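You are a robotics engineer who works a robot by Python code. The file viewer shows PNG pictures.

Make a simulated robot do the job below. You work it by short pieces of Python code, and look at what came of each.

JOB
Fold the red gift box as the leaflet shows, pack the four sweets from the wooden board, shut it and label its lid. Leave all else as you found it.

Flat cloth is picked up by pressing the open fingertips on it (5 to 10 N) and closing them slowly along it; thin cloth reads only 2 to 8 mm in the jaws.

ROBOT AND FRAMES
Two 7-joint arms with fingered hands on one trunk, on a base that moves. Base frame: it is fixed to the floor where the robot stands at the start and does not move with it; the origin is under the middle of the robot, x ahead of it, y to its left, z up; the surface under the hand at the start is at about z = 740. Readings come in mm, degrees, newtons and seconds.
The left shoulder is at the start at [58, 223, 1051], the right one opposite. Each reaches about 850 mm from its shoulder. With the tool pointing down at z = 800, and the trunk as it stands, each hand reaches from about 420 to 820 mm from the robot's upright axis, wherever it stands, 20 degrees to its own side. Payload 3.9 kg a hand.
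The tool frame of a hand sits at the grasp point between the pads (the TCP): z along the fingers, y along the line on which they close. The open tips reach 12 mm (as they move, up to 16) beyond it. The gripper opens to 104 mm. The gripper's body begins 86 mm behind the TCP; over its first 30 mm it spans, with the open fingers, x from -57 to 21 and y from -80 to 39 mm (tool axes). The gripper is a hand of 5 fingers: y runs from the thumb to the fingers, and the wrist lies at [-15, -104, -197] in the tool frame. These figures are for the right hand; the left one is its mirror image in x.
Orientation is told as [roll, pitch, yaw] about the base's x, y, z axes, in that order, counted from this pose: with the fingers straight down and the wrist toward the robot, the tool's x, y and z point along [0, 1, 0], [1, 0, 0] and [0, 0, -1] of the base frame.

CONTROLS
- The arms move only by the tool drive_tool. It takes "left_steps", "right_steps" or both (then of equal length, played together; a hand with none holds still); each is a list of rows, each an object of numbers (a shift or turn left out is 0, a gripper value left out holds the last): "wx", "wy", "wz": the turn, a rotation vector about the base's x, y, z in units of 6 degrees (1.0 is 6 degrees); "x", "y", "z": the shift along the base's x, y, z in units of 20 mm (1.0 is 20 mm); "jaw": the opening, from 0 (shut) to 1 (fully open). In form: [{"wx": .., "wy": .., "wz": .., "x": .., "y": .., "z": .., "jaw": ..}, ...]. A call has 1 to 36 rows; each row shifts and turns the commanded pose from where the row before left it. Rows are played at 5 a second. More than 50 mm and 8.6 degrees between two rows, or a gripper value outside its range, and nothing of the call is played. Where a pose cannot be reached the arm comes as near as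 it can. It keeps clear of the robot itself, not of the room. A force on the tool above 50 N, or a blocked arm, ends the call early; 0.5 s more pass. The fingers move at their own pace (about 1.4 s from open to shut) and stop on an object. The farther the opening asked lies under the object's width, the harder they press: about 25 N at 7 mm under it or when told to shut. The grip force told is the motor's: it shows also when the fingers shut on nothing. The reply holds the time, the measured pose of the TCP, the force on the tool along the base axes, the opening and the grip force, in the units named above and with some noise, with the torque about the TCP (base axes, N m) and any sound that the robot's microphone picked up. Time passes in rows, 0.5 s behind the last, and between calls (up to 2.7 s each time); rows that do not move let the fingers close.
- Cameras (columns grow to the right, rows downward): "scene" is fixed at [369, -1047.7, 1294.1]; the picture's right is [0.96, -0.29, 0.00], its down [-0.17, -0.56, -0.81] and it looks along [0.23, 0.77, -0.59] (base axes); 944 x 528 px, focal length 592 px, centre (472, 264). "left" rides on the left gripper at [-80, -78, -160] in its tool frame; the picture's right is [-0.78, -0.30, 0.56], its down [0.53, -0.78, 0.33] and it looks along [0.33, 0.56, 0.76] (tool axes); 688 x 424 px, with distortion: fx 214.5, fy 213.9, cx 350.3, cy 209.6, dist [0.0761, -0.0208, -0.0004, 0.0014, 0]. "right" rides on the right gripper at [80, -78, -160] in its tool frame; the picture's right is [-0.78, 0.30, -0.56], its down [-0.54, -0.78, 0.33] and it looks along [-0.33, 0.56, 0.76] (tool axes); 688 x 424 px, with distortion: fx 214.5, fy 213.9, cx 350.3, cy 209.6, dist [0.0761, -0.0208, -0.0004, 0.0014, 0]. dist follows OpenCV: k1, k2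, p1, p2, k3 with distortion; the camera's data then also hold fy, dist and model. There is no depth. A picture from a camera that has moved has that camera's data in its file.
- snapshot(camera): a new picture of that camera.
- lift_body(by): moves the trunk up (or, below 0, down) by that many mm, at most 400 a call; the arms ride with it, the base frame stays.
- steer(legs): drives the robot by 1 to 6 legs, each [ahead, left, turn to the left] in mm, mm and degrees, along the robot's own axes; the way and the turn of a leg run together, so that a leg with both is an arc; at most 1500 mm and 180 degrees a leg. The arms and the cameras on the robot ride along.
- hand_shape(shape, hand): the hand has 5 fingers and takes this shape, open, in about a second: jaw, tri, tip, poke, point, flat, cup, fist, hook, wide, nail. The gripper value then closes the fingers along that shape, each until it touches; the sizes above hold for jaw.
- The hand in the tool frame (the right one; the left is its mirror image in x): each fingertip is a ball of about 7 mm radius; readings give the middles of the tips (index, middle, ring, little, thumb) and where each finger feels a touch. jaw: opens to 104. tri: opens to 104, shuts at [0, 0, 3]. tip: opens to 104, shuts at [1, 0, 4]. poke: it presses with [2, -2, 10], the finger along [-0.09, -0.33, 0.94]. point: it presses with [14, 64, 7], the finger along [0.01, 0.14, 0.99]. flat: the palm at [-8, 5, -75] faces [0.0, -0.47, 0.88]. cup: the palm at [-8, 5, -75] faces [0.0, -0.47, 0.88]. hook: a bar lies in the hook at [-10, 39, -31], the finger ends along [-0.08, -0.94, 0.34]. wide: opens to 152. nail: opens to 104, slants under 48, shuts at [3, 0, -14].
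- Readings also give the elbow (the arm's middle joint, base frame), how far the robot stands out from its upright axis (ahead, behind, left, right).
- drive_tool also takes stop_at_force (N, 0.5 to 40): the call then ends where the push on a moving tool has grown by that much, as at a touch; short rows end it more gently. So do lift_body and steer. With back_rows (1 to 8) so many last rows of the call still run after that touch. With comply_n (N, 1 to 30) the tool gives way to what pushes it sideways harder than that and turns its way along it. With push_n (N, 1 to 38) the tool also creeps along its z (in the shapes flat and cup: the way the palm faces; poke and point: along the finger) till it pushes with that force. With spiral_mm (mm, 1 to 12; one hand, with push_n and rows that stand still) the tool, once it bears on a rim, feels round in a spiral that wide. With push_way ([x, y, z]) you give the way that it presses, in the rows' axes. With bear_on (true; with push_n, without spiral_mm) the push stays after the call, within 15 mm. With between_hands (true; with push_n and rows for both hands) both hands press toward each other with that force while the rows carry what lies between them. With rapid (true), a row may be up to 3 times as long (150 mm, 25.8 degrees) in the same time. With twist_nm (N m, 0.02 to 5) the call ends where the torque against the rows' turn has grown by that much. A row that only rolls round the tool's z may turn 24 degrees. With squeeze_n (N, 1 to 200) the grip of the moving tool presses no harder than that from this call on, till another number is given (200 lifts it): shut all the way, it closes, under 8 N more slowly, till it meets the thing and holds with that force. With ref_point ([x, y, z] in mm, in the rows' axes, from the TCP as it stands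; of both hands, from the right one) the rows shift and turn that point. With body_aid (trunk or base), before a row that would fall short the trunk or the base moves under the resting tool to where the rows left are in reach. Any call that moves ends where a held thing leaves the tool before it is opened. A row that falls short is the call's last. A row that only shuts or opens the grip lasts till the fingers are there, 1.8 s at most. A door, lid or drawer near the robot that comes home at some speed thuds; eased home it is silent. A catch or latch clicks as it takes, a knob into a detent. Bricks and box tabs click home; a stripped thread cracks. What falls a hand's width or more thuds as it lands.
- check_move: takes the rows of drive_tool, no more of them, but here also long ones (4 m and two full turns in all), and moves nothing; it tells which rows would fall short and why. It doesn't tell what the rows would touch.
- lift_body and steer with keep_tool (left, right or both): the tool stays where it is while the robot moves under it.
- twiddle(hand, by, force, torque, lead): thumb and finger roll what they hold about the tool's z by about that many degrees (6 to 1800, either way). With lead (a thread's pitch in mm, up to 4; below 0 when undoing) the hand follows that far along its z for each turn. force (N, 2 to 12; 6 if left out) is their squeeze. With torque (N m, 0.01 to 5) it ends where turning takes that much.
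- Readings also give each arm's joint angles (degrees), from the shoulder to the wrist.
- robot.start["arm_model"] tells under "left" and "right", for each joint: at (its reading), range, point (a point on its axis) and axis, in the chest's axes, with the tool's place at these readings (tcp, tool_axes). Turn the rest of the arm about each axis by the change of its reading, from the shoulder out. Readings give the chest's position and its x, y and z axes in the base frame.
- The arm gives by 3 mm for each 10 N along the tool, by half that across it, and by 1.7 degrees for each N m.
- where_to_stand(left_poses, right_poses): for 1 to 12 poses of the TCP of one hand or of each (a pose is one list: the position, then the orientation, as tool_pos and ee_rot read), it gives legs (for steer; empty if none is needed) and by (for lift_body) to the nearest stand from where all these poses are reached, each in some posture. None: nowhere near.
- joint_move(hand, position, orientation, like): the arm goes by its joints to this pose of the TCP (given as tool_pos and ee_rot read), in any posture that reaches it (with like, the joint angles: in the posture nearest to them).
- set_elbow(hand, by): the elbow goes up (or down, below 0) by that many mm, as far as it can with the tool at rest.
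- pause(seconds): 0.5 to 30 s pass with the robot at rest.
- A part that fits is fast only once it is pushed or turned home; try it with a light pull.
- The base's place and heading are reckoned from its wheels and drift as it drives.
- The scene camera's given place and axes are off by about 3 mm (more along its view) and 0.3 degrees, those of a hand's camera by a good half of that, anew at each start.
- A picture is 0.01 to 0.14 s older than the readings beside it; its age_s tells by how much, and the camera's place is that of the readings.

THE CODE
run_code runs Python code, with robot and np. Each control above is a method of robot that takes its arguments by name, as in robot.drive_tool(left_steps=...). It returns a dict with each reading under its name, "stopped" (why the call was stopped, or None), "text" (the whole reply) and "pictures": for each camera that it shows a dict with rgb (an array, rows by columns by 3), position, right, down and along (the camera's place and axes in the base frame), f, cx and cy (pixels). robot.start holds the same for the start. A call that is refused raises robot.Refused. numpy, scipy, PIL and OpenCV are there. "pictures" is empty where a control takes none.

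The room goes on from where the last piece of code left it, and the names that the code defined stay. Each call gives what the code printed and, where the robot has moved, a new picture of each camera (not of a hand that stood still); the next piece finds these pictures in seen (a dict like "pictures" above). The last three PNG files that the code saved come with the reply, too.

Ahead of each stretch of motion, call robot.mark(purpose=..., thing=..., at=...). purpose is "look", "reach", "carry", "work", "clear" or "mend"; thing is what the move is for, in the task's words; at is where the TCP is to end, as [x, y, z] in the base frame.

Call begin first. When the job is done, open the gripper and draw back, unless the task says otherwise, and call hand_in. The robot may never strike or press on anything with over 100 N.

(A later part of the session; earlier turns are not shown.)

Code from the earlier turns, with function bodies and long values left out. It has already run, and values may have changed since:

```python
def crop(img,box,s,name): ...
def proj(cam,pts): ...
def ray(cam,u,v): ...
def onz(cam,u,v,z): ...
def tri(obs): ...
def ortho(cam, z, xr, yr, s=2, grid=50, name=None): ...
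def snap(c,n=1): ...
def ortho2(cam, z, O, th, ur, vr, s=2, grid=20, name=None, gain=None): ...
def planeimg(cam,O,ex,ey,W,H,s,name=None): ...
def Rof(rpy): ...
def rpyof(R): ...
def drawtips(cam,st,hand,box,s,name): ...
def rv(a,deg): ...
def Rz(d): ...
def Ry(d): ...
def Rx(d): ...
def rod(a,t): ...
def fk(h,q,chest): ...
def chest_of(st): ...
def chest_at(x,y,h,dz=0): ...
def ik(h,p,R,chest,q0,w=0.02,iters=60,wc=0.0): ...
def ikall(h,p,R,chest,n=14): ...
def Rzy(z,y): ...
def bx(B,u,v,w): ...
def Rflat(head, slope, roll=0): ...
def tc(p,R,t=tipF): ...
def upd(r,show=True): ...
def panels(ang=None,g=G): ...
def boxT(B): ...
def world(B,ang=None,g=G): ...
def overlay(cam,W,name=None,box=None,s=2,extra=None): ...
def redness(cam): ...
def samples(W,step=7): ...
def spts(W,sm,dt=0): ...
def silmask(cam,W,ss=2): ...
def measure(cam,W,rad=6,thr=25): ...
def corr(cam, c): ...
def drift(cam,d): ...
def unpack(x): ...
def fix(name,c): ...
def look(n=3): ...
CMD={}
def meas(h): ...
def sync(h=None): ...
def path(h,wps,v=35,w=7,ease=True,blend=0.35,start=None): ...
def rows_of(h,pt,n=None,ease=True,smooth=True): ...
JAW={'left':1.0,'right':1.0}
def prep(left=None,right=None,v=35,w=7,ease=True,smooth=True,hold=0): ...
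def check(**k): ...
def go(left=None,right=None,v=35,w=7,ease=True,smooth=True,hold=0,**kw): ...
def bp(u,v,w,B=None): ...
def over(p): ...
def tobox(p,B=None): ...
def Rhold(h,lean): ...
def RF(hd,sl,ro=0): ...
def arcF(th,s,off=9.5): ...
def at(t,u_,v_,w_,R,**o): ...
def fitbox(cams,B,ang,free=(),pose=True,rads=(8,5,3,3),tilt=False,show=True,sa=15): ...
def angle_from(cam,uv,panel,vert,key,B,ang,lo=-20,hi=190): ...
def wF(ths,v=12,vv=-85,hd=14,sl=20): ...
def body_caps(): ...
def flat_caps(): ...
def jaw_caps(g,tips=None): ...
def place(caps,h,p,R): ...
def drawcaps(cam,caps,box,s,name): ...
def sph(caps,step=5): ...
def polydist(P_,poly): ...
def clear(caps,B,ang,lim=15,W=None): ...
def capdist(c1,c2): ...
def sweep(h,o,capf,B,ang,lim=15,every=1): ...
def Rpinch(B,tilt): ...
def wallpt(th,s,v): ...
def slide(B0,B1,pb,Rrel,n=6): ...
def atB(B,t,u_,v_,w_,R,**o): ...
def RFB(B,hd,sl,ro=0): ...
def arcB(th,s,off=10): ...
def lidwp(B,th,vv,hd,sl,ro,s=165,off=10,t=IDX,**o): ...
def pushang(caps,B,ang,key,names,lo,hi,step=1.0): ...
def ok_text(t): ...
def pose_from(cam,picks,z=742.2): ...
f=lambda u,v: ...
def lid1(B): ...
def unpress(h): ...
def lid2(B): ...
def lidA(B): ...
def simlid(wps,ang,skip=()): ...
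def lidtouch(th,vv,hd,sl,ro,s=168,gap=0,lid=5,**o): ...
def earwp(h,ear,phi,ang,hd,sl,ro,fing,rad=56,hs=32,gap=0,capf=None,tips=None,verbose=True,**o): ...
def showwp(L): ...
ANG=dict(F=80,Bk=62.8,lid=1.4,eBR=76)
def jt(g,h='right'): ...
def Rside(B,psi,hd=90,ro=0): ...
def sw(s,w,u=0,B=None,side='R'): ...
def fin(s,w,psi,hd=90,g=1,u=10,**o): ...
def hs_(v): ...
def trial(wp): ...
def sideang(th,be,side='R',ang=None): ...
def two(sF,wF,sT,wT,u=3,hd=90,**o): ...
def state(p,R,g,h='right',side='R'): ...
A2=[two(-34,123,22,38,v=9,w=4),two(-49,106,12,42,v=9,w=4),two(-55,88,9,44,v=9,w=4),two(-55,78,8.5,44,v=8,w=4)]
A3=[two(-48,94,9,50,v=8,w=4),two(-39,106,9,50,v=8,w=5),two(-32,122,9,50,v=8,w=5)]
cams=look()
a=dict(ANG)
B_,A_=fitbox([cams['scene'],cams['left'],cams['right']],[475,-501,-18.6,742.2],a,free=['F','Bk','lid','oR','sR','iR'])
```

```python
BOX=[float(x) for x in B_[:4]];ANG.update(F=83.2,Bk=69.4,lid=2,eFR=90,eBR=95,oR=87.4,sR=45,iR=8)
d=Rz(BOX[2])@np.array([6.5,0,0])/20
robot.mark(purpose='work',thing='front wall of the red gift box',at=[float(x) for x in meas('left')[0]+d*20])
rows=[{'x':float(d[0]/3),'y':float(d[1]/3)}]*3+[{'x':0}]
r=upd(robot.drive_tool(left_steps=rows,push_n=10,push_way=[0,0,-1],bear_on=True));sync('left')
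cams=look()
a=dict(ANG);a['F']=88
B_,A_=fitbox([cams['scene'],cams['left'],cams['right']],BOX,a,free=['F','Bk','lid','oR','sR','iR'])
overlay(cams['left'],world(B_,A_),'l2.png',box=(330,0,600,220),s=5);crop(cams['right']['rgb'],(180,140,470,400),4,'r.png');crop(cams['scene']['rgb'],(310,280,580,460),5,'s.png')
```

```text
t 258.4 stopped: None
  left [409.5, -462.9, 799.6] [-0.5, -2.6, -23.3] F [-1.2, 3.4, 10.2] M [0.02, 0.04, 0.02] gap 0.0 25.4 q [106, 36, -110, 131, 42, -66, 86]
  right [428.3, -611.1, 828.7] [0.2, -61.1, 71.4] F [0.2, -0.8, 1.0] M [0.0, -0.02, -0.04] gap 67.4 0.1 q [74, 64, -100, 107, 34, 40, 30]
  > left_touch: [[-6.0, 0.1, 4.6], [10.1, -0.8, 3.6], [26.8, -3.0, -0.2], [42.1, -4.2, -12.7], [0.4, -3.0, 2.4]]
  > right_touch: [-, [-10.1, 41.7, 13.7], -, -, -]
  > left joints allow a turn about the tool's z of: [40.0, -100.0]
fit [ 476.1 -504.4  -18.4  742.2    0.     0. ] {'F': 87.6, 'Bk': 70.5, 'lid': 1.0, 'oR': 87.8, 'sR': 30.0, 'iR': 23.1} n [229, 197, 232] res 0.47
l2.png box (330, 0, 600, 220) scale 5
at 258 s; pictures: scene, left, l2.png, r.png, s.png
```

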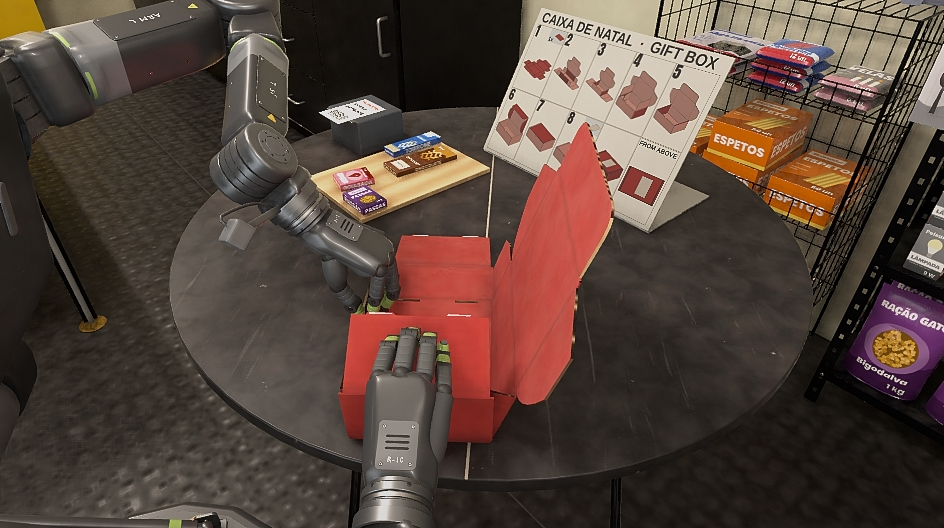

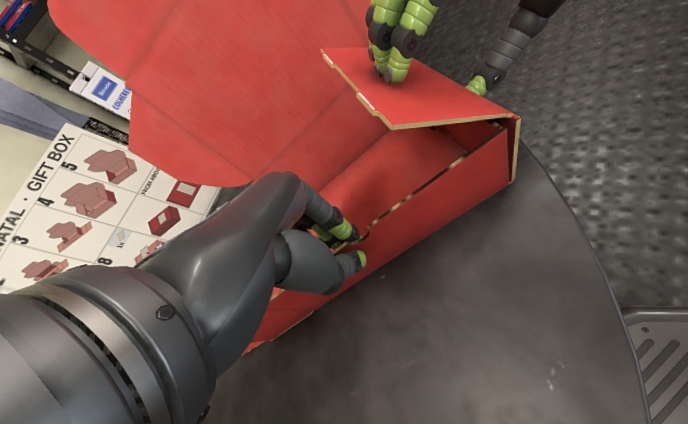

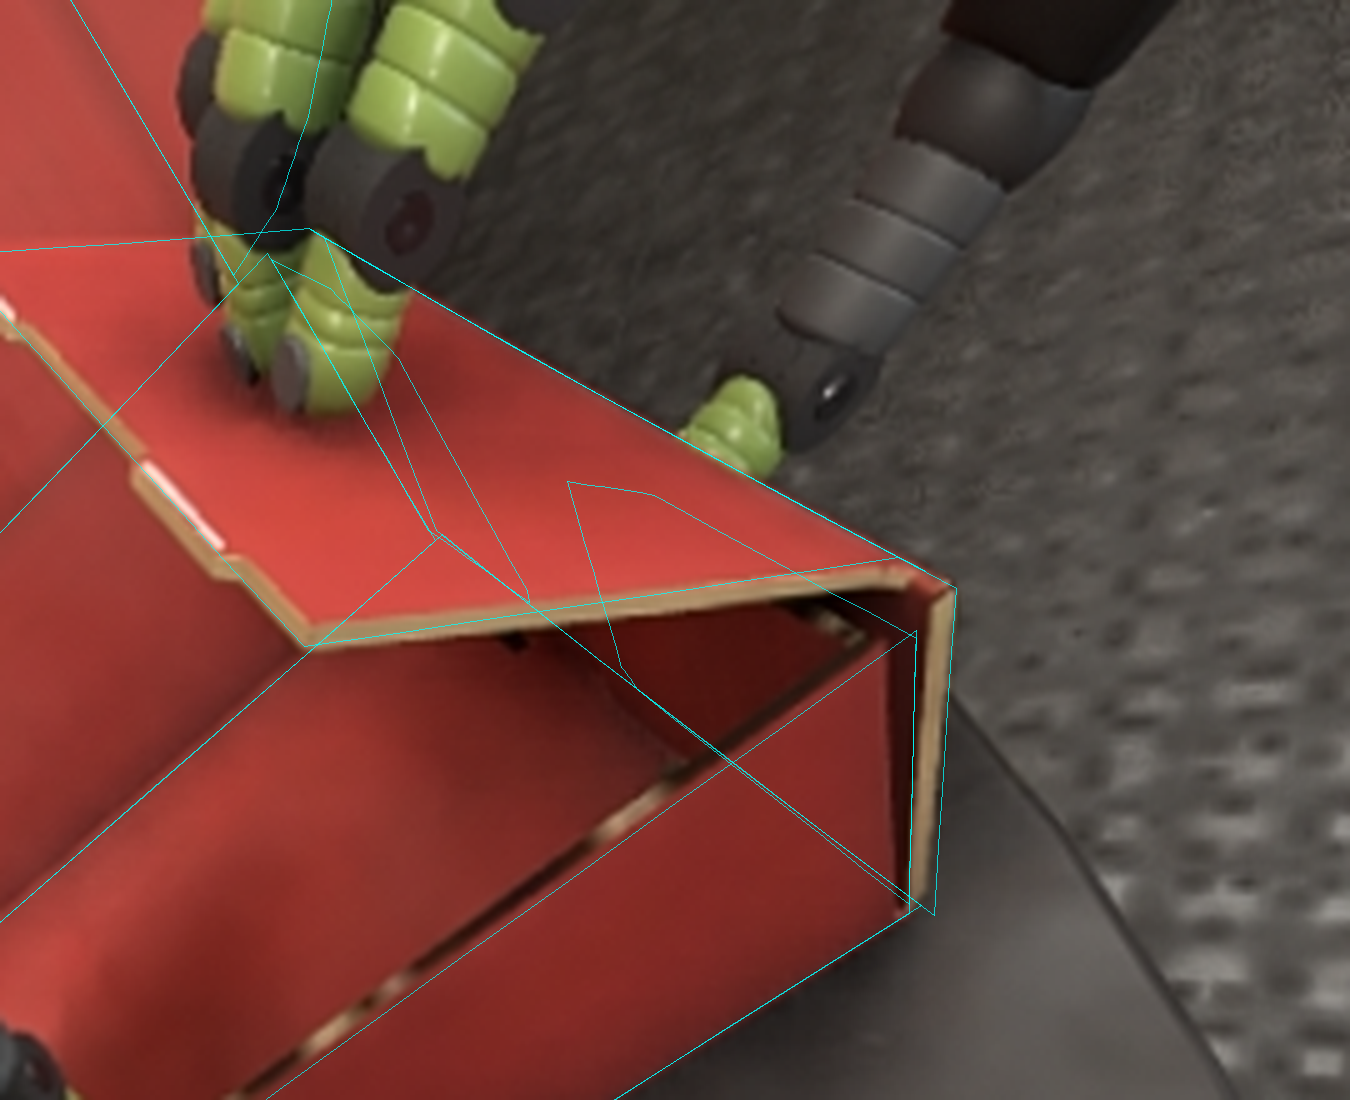

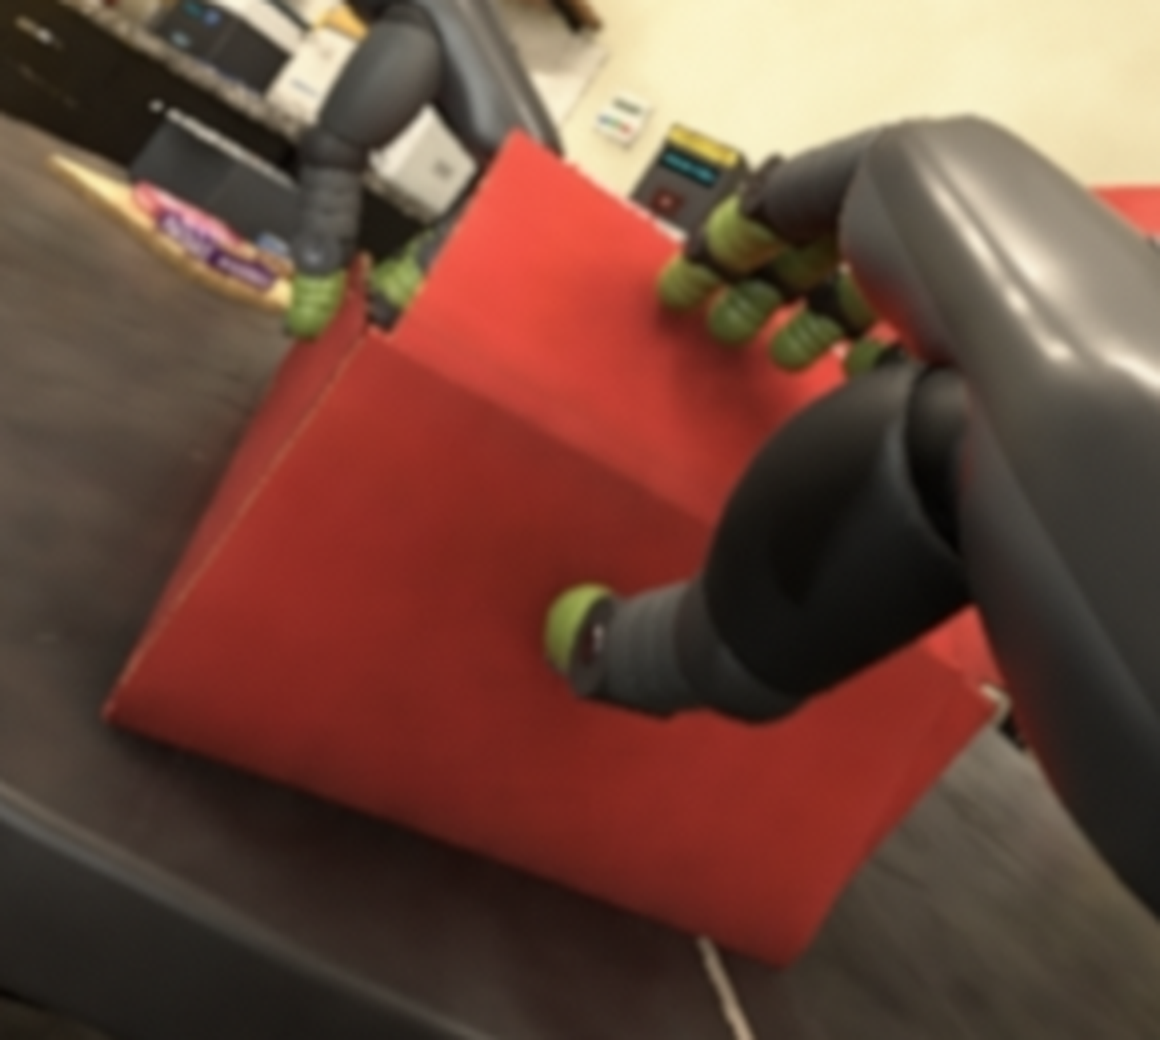

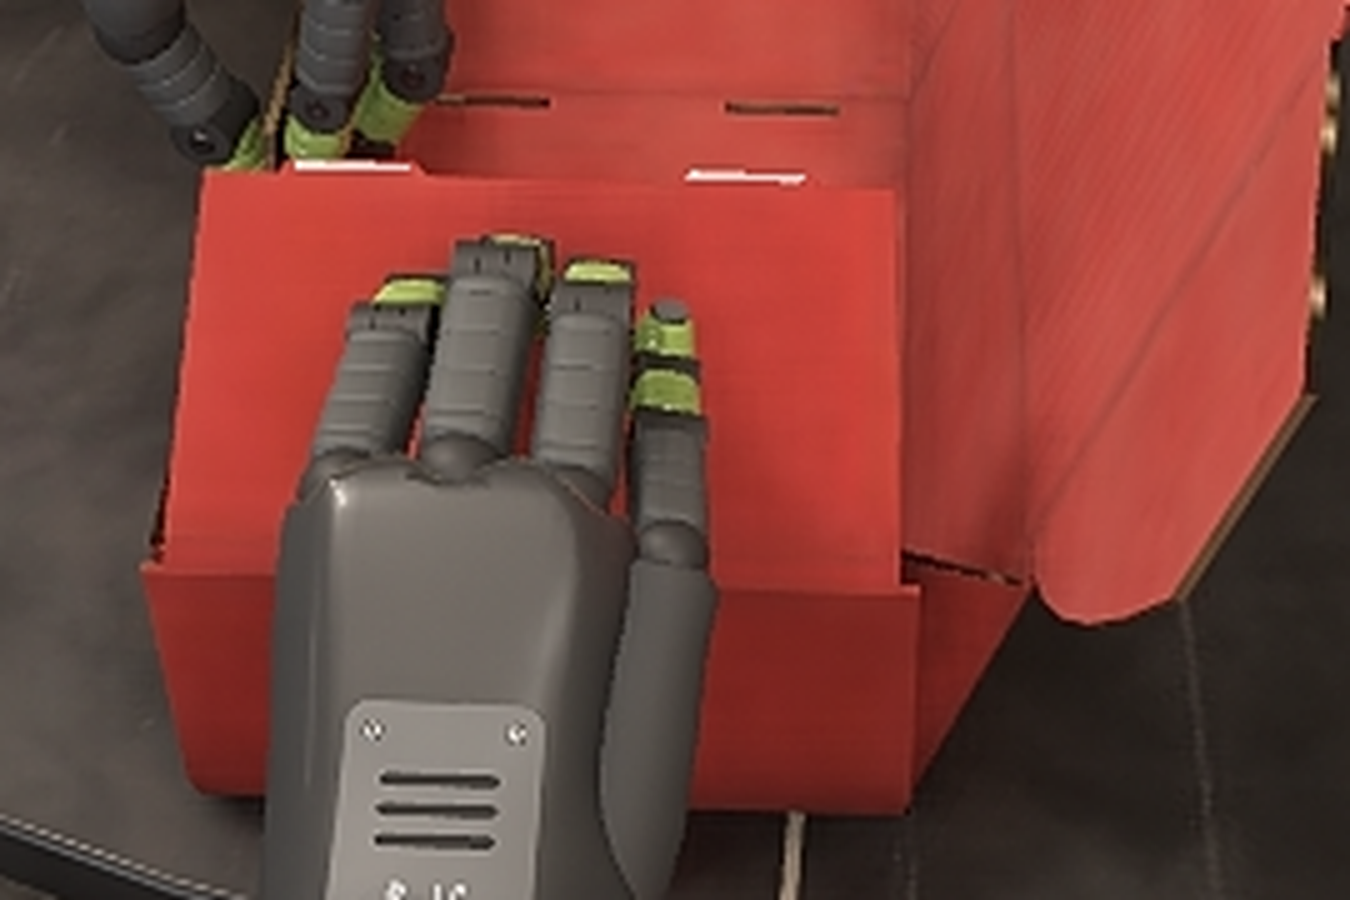

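```python
BOX=[float(x) for x in B_[:4]];ANG.update(F=88.3,Bk=70.5,lid=1,oR=87.8)
A4=[two(-43,108,10,48,v=6,w=4),two(-49,93,10,46,v=6,w=4),two(-50,78,10,45,v=6,w=4)]
print(trial(A4))
robot.mark(purpose='work',thing='right inner wall of the red gift box',at=[float(x) for x in A4[-1][0]])
r=go(right=A4,stop_at_force=8)
cams=look()
a=dict(ANG);a.update(oR=89,sR=75,iR=30,Bk=76)
B_,A_=fitbox([cams['scene'],cams['left'],cams['right']],BOX,a,free=['F','Bk','lid','oR','sR','iR'])
crop(cams['left']['rgb'],(330,0,600,220),5,'l.png');crop(cams['right']['rgb'],(180,140,470,400),4,'r.png');crop(cams['scene']['rgb'],(310,280,580,460),5,'s.png')
```

```text
every row is in reach
t 260.4 stopped: stopped in row 7 (right hand): the force on the tool changed by as much as was asked; the commanded pose now lies on the row's line, as far along as the tool got
  left [409.5, -462.8, 799.6] [-0.6, -2.6, -23.4] F [-0.4, 1.1, 9.6] M [0.07, 0.06, -0.03] gap 0.0 24.9 q [106, 36, -110, 131, 42, -66, 86]
  right [435.8, -604.1, 820.0] [-0.2, -43.9, 72.3] F [0.2, 0.4, 3.6] M [0.11, -0.06, 0.04] gap 58.8 0.0 q [90, 63, -110, 112, 20, 23, 48]
  > left_touch: [[-6.6, -0.3, 4.5], [10.0, -0.5, 3.8], [26.9, -3.3, 0.4], [42.4, -4.5, -13.3], [-0.2, -3.2, 3.1]]
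  > right_touch: [-, [-10.7, 37.1, 11.8], -, -, -]
  > right joints allow a turn about the tool's z of: [20.0, -260.0]
  > stopped in row 7 (right hand): the force on the tool changed by as much as was asked; the commanded pose now lies on the row's line, as far along as the tool got
   right rows 9 off [ 0.1 -3.5 12.4] 13.8
fit [ 475.1 -506.9  -18.4  742.2    0.     0. ] {'F': 89.8, 'Bk': 73.8, 'lid': -0.5, 'oR': 93.1, 'sR': 68.0, 'iR': 25.0} n [235, 176, 211] res 0.73
at 260 s; pictures: scene, right, l.png, r.png, s.png
```

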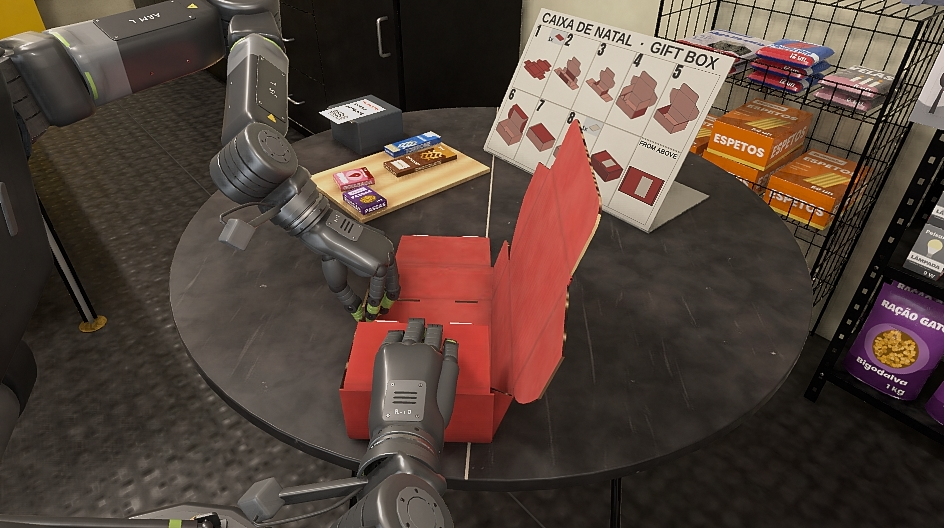

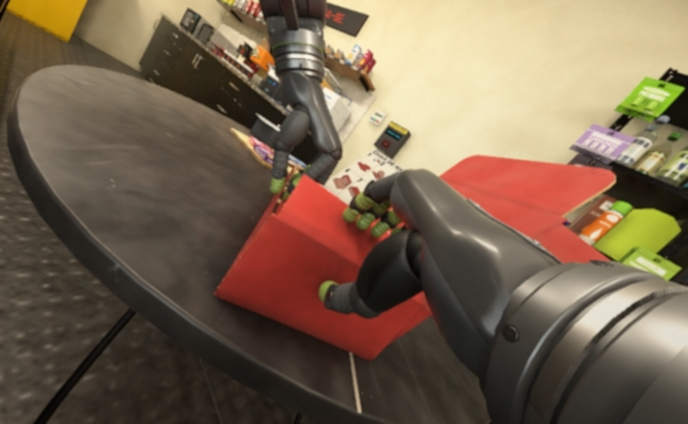

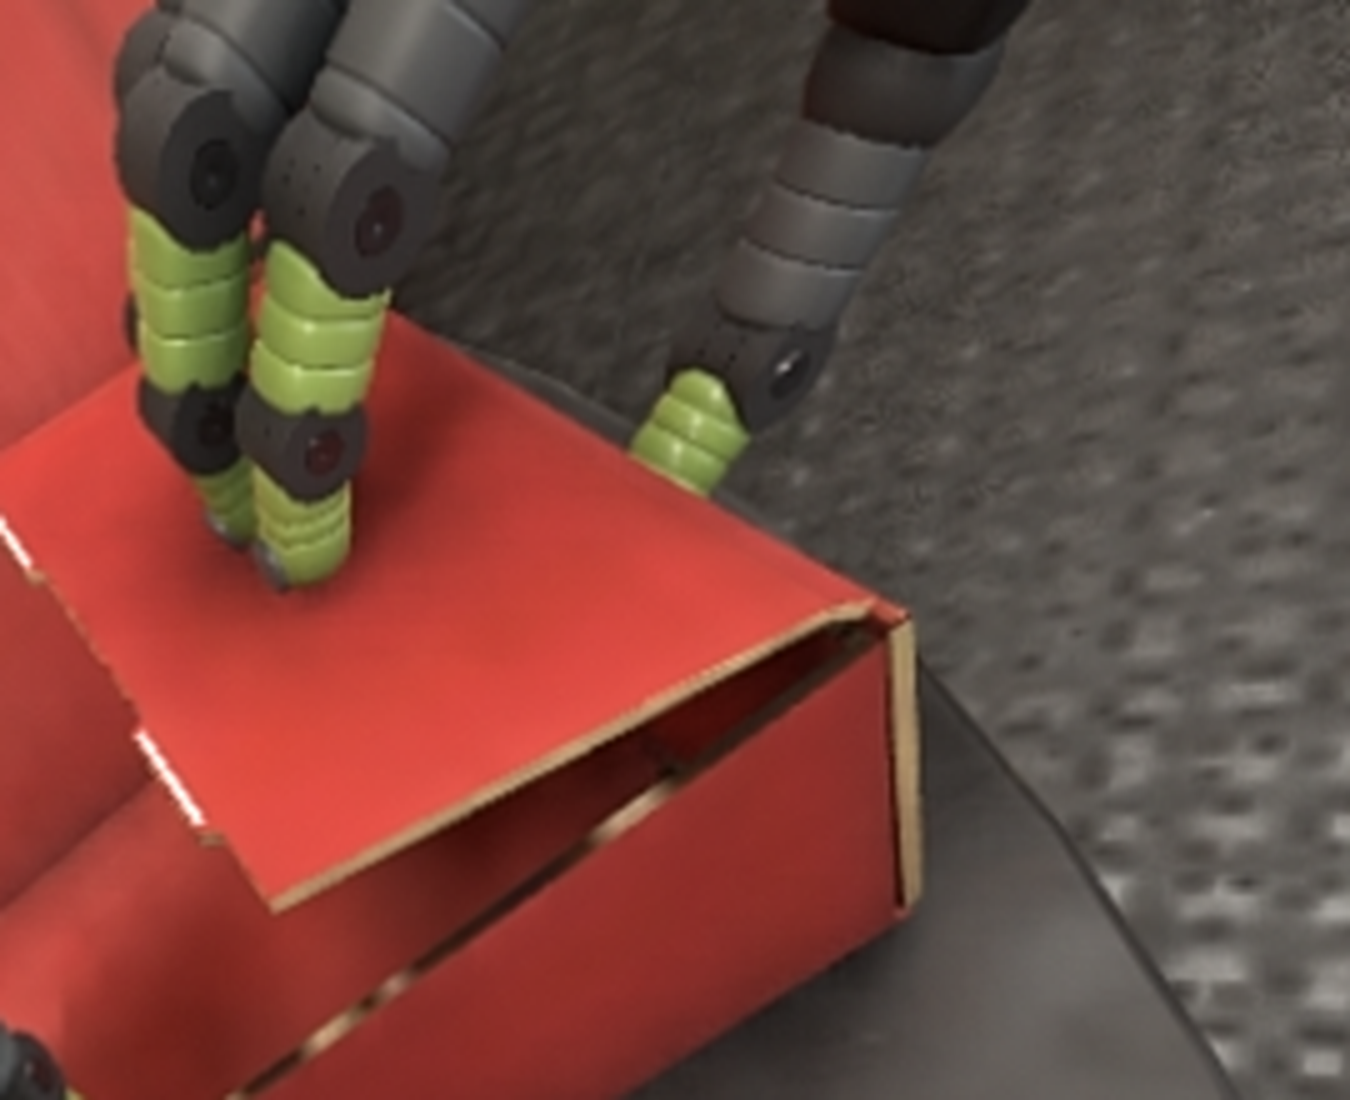

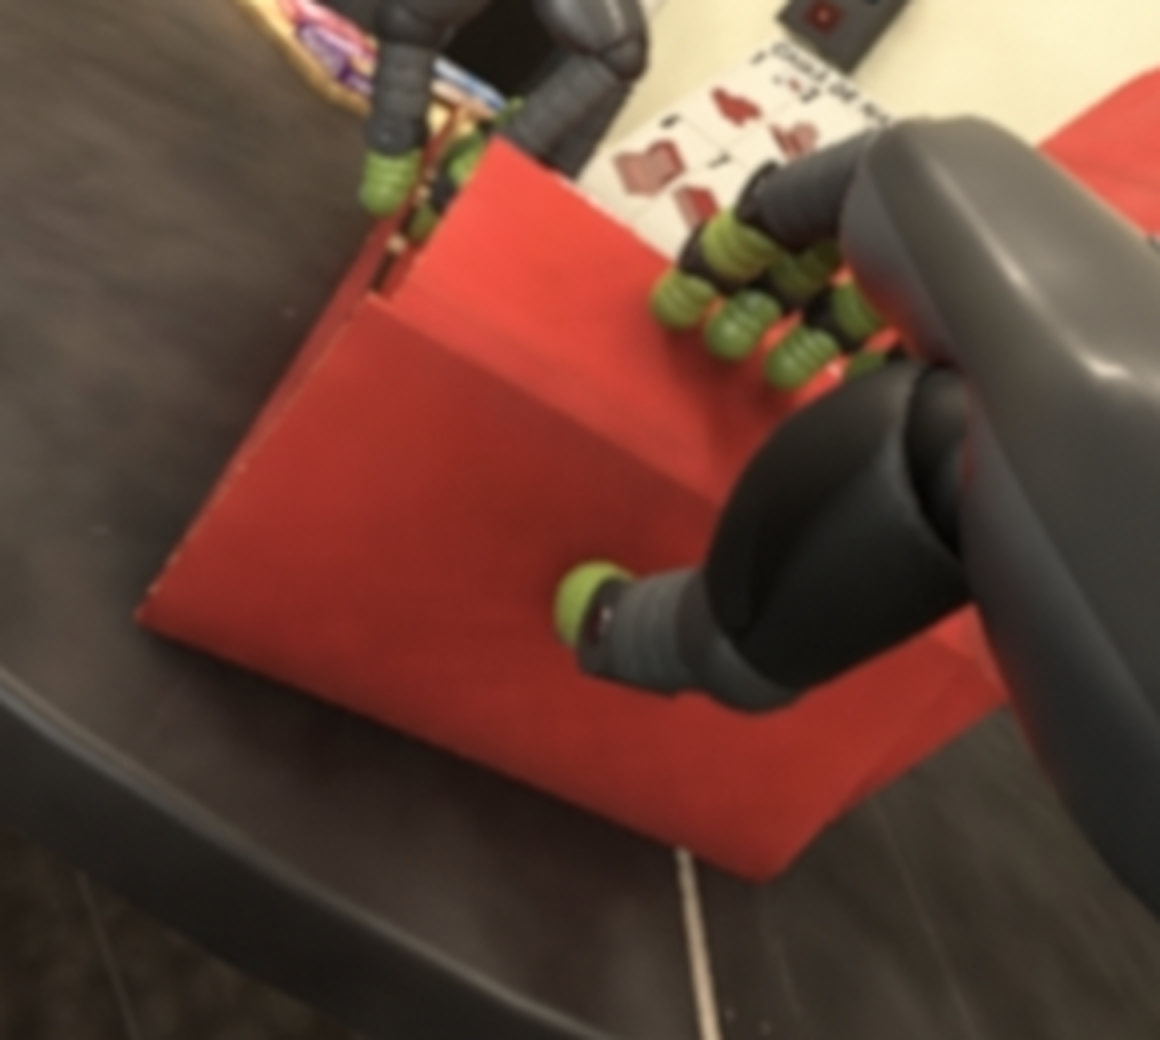

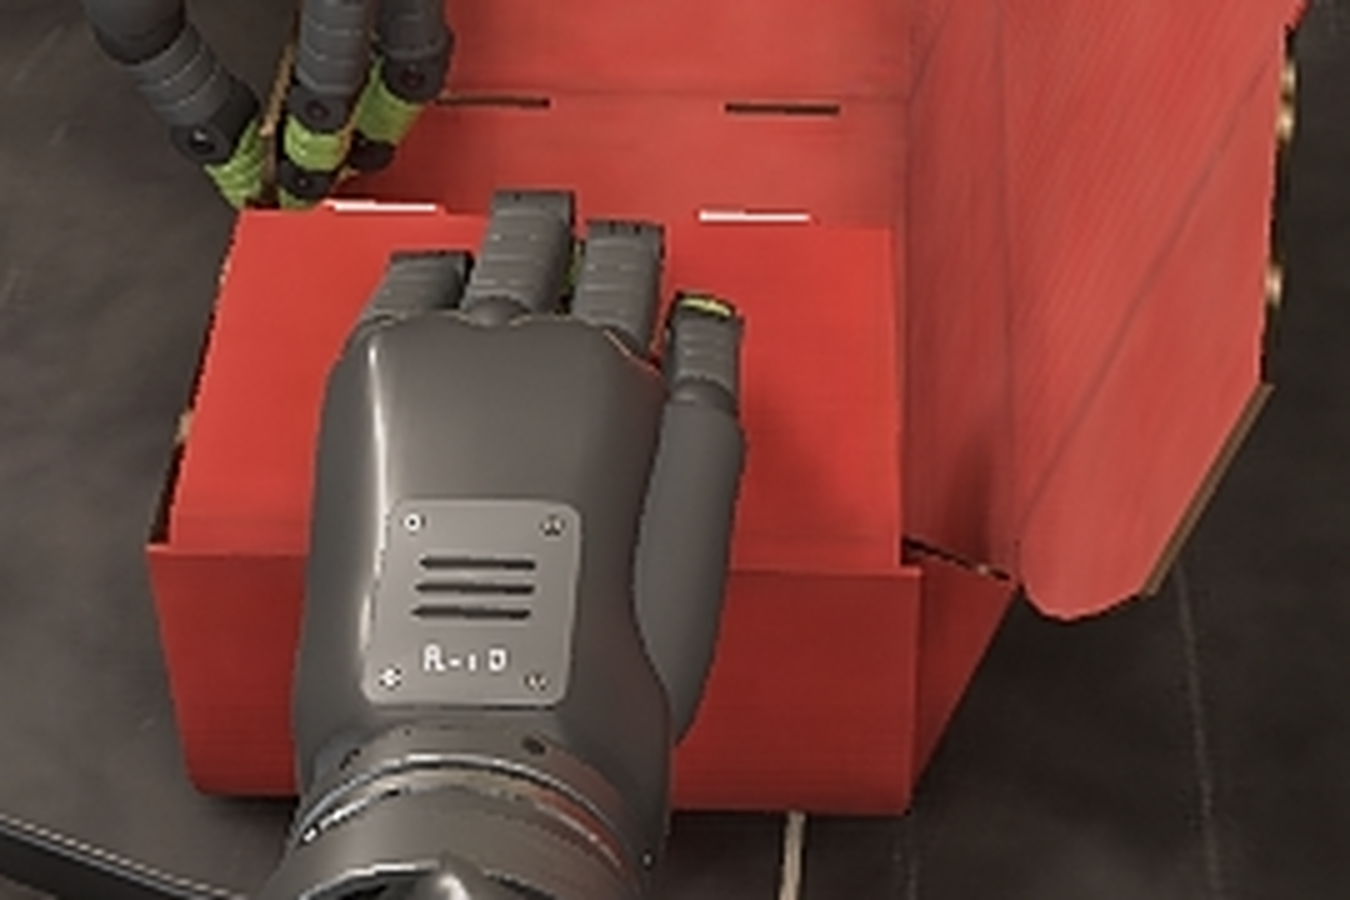

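```python
BOX=[476.1,-504.4,-18.4,742.2];ANG.update(F=88.5,Bk=73.8,lid=0,oR=90.5,sR=62,iR=17,eBR=99)
JAW['right']=58.8/104;sync('right')
p0,R0=meas('left');CMD['left']=(p0-np.array([0,0,3.]),R0)
Rl=Rpinch(BOX,22)
wl=[(p0+np.array([0,0,-2.]),R0,dict(n=2.5,jaw=.3)),(bp(-72,18,115),Rpinch(BOX,8),dict(v=30,jaw=.45)),(bp(0,10,255),Rl,dict(v=42,jaw=.55)),(bp(85,0,318),Rl,dict(v=40,jaw=.6)),(bp(160,0,316),Rl,dict(v=32,jaw=.6)),(bp(152,0,264),Rl,dict(v=22,jaw=.6))]
o=check(left=wl)
sweep('left',o,lambda g:jaw_caps(g),BOX,ANG,lim=22)
Rc=place(jaw_caps(.56),'right',*meas('right'))
print(min(capdist(Rc,place(jaw_caps(.5),'left',p,R)) for p,R in zip(o['left'][1],o['left'][2].as_matrix())))
for wall,l in((80,3),(85,6),(88,10)):
    a=dict(ANG);a.update(Bk=wall,lid=l,tuck=l/3);print(wall,clear(Rc,BOX,a,30),panels(a)[0]['tuck'][[0,5]].round().tolist())
```

```text
17 rows: every row is in reach
left fingertips at the last pose, as now bent (base frame): [[623.0, -560.0, 1003.0], [629.0, -544.0, 1003.0], [631.0, -528.0, 1007.0], [630.0, -512.0, 1017.0], [614.0, -551.0, 1000.0]]
0 [-76, 18, 54] {'F': (-6, 'T')}
1 [-76, 18, 54] {'F': (-3, 'T')}
2 [-76, 18, 54] {'F': (3, 'T')}
3 [-76, 18, 60] {'F': (9, 'T')}
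4 [-74, 18, 83] {'F': (10, 'T')}
5 [-69, 18, 113] {}
6 [-55, 16, 147] {}
7 [-37, 14, 184] {}
8 [-18, 12, 220] {}
9 [4, 10, 254] {}
10 [33, 6, 279] {}
11 [64, 3, 301] {}
12 [96, 0, 315] {}
13 [127, 0, 317] {}
14 [152, 0, 312] {}
15 [157, 0, 296] {}
16 [154, 0, 277] {'tuck': (14, 'L')}
17 [152, 0, 264] {'tuck': (7, 'L')}
(68, 'I', 'Ip')
80 {'eFR': (1, 'T'), 'eBR': (19, 'T'), 'oR': (0, 'T'), 'sR': (19, 'T'), 'iR': (0, 'M')} [[111.0, -108.0, 231.0], [118.0, -85.0, 303.0]]
85 {'eFR': (1, 'T'), 'eBR': (17, 'T'), 'dR': (28, 'palm'), 'oR': (0, 'T'), 'sR': (19, 'T'), 'iR': (0, 'M')} [[83.0, -108.0, 233.0], [79.0, -85.0, 305.0]]
88 {'eFR': (1, 'T'), 'eBR': (16, 'T'), 'lid': (22, 'Lp'), 'dR': (16, 'palm'), 'oR': (0, 'T'), 'sR': (19, 'T'), 'iR': (0, 'M')} [[60.0, -108.0, 232.0], [45.0, -85.0, 303.0]]
at 260 s; pictures: scene
```

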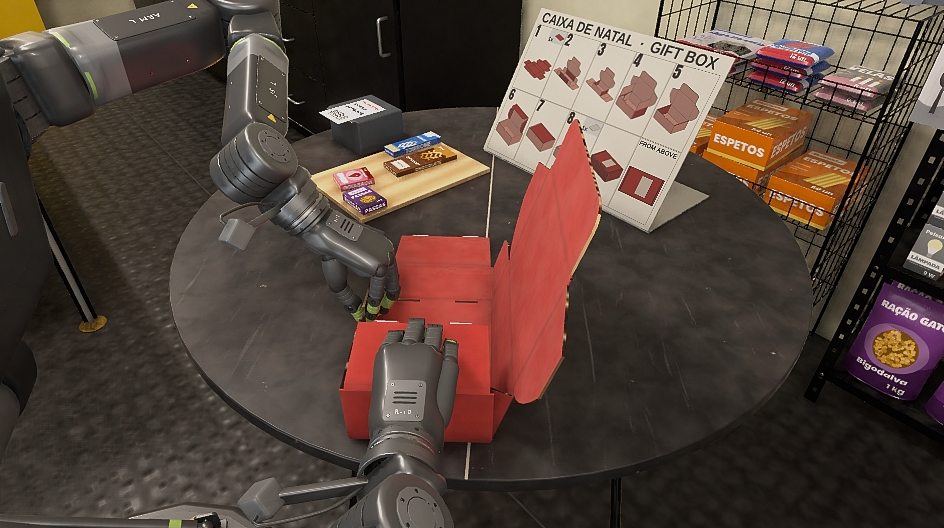

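```python
Rl=Rpinch(BOX,12)
wl=[(p0+np.array([0,0,-2.]),R0,dict(n=2.5,jaw=.3)),(bp(-72,18,115),Rpinch(BOX,6),dict(v=30,jaw=.45)),(bp(0,10,255),Rl,dict(v=42,jaw=.55)),(bp(85,0,320),Rl,dict(v=40,jaw=.6)),(bp(160,0,320),Rl,dict(v=32,jaw=.6)),(bp(150,0,266),Rl,dict(v=22,jaw=.6))]
o=check(left=wl)
robot.mark(purpose='reach',thing='lid of the red gift box',at=[float(x) for x in wl[-1][0]])
r=go(left=wl)
cams=look()
a=dict(ANG);a.update(F=82)
B_,A_=fitbox([cams['scene'],cams['left'],cams['right']],BOX,a,free=['F','Bk','lid','oR'])
overlay(cams['left'],world(B_,A_),'l.png',box=(0,0,688,424),s=2);crop(cams['right']['rgb'],(180,140,470,400),4,'r.png');crop(cams['scene']['rgb'],(310,280,580,460),5,'s.png')
```

```text
17 rows: every row is in reach
left fingertips at the last pose, as now bent (base frame): [[621.0, -559.0, 1004.0], [626.0, -543.0, 1004.0], [629.0, -527.0, 1008.0], [630.0, -512.0, 1019.0], [611.0, -551.0, 1003.0]]
t 265.4 stopped: None
  left [619.2, -552.8, 1007.7] [0.0, -12.0, -18.3] F [-0.3, -0.3, 0.7] M [-0.02, -0.01, 0.01] gap 62.4 0.2 q [120, 15, -96, 81, 70, -62, 57]
  right [432.6, -604.8, 819.6] [-0.1, -43.7, 72.1] F [1.1, 0.6, 2.5] M [0.06, -0.08, -0.01] gap 57.7 0.0 q [91, 63, -110, 113, 20, 23, 48]
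  > right_touch: [-, [-11.1, 35.1, 12.2], -, -, -]
  > left joints allow a turn about the tool's z of: [90.0, -90.0]
   left rows 17 off [ 0.8 -1.1 -1.3] 0.1
fit [ 476.3 -505.   -18.4  742.2    0.     0. ] {'F': 83.0, 'Bk': 73.4, 'lid': 0.9, 'oR': 91.2} n [261, 108, 174] res 0.56
l.png box (0, 0, 688, 424) scale 2
at 266 s; pictures: scene, left, l.png, r.png, s.png
```

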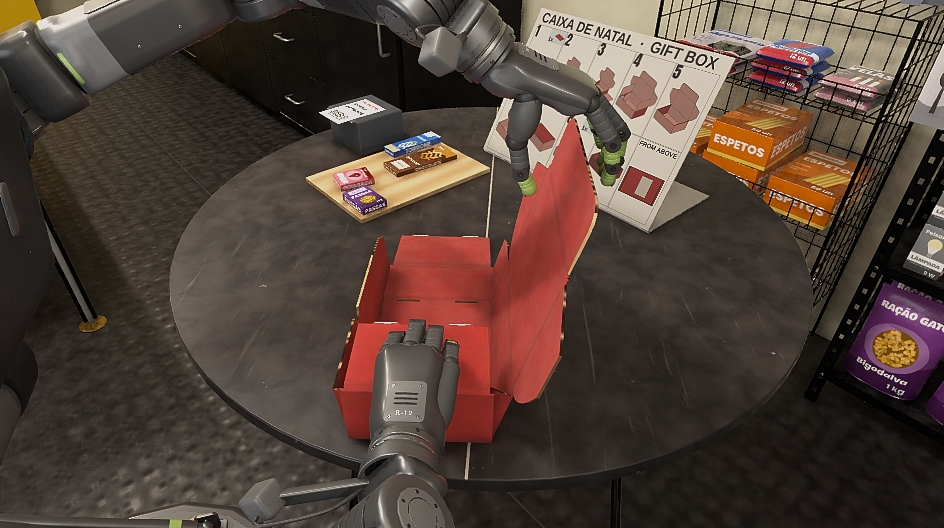

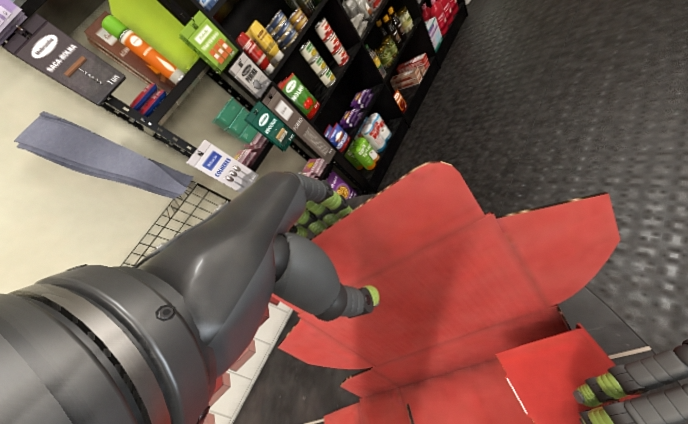

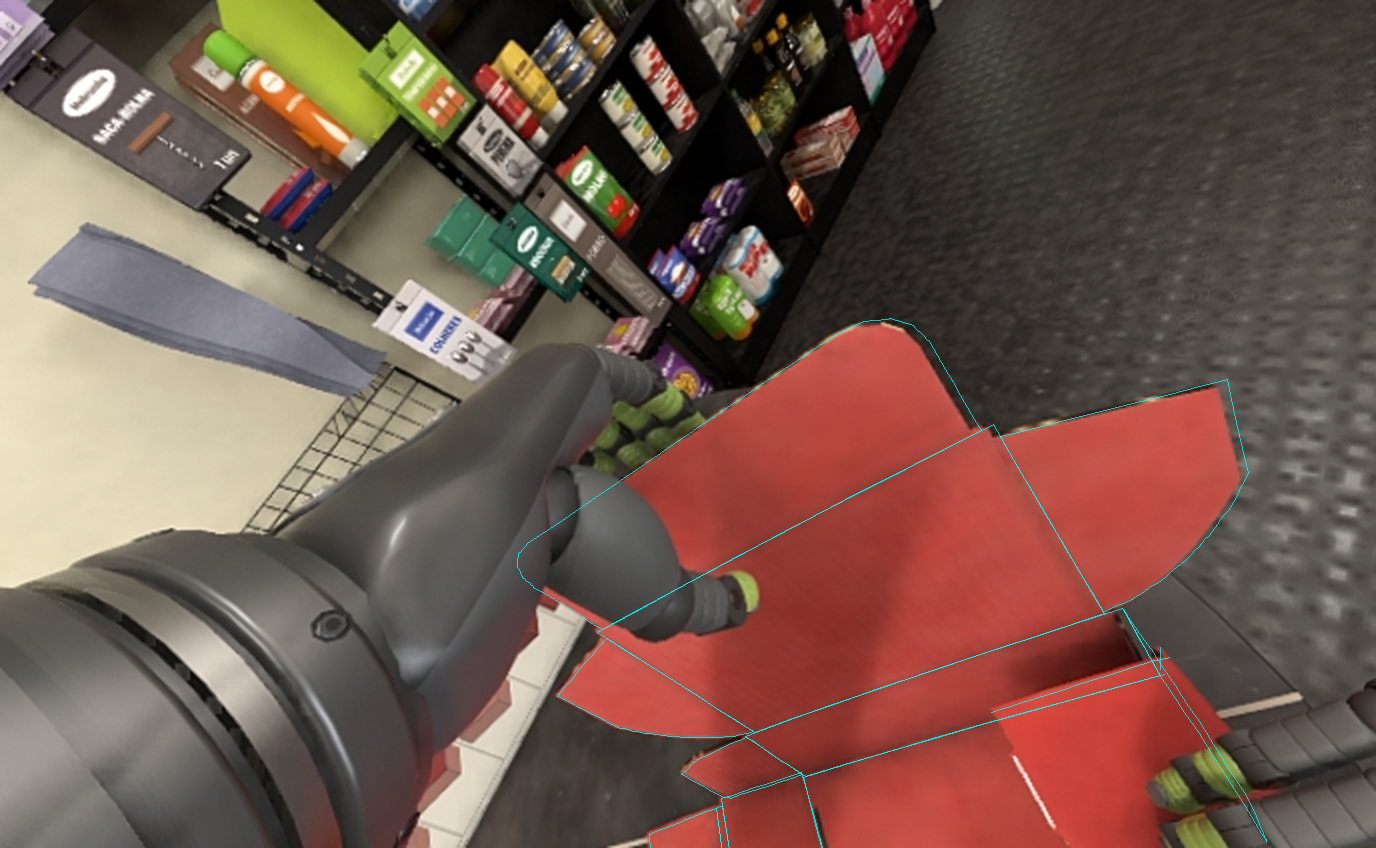

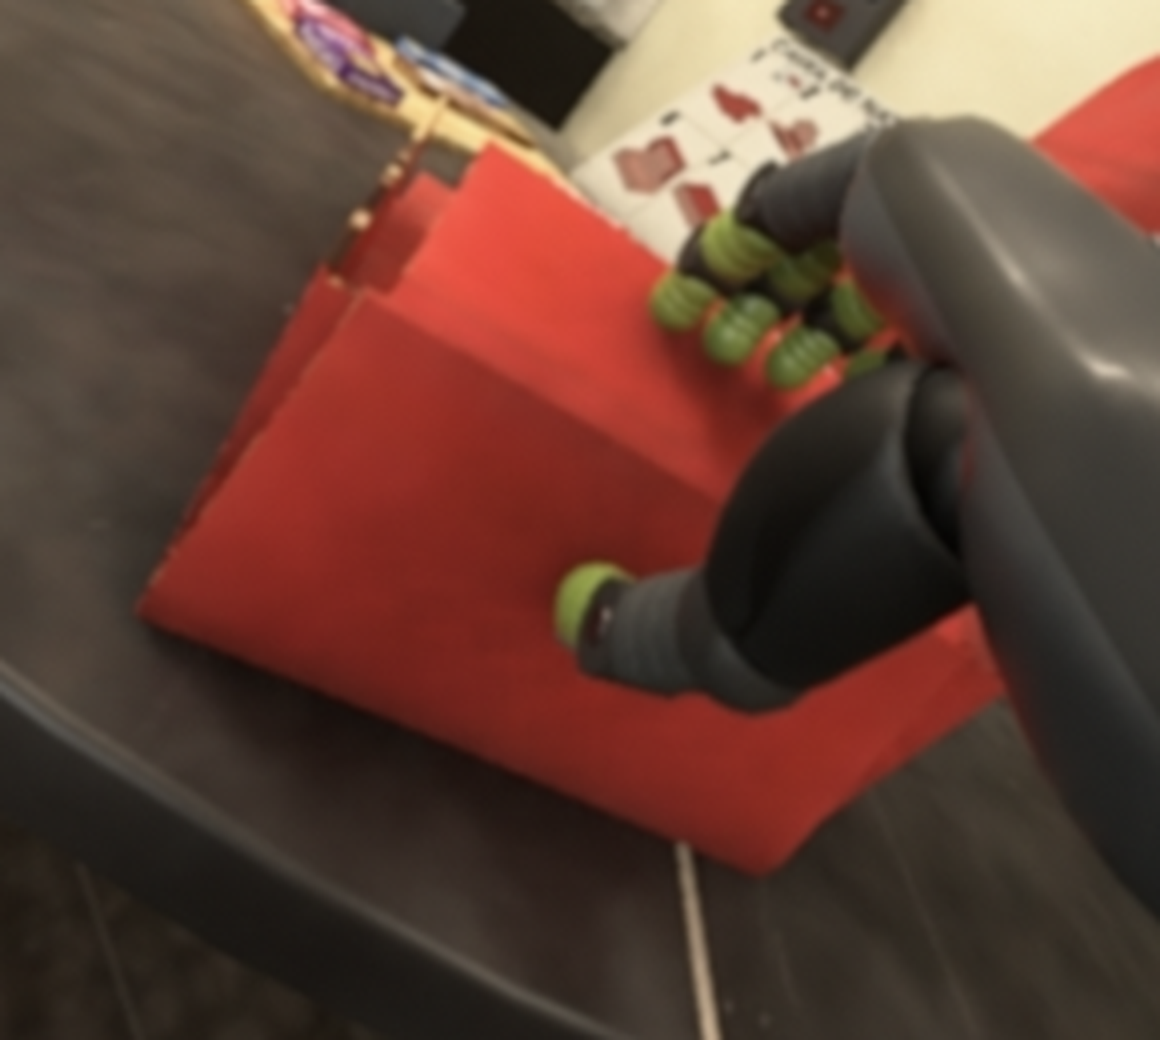

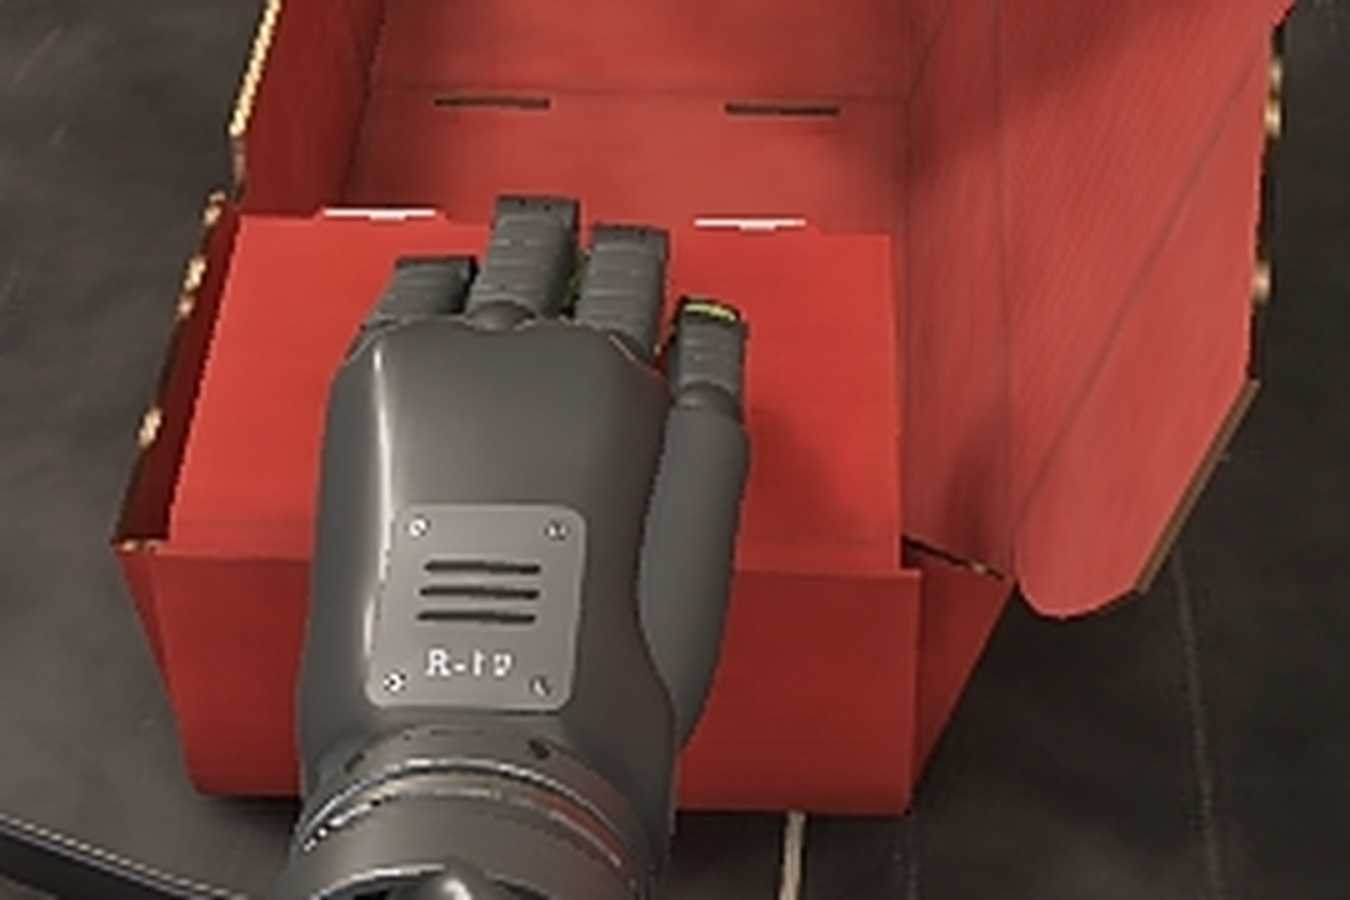

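```python
BOX=[float(x) for x in B_[:4]];ANG.update(F=83,Bk=73.4,oR=91)
wl=[(bp(122,0,270),Rl,dict(v=16)),(bp(55,0,277),Rpinch(BOX,8),dict(v=13))]
robot.mark(purpose='work',thing='back wall of the red gift box',at=[float(x) for x in wl[-1][0]])
r=go(left=wl)
cams=look()
a=dict(ANG);a.update(Bk=85,lid=5,tuck=1)
B_,A_=fitbox([cams['scene'],cams['left'],cams['right']],BOX,a,free=['F','Bk','lid','tuck','oR'])
overlay(cams['left'],world(B_,A_),'l.png',box=(300,140,688,424),s=3.5);crop(cams['right']['rgb'],(180,140,470,400),4,'r.png');crop(cams['scene']['rgb'],(310,280,580,460),5,'s.png')
```

```text
t 267.6 stopped: None
  left [528.9, -523.7, 1018.1] [0.0, -7.9, -18.1] F [0.8, 0.3, -0.4] M [0.02, 0.03, -0.02] gap 62.4 0.1 q [124, 24, -94, 101, 73, -70, 65]
  right [434.0, -603.9, 818.6] [-0.1, -43.7, 72.1] F [-0.4, -0.3, 1.2] M [0.06, -0.02, -0.01] gap 57.6 0.0 q [90, 63, -110, 112, 21, 23, 48]
  > right_touch: [-, [-12.2, 35.2, 12.1], -, -, -]
  > left joints allow a turn about the tool's z of: [140.0, -120.0]
   left rows 8 off [ 0.4 -1.4 -1.9] 0.3
fit [ 475.8 -506.9  -18.4  742.2    0.     0. ] {'F': 83.9, 'Bk': 87.8, 'lid': 3.4, 'tuck': -3.4, 'oR': 92.6} n [391, 139, 183] res 0.8
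l.png box (300, 140, 688, 424) scale 3.5
at 268 s; pictures: scene, left, l.png, r.png, s.png
```

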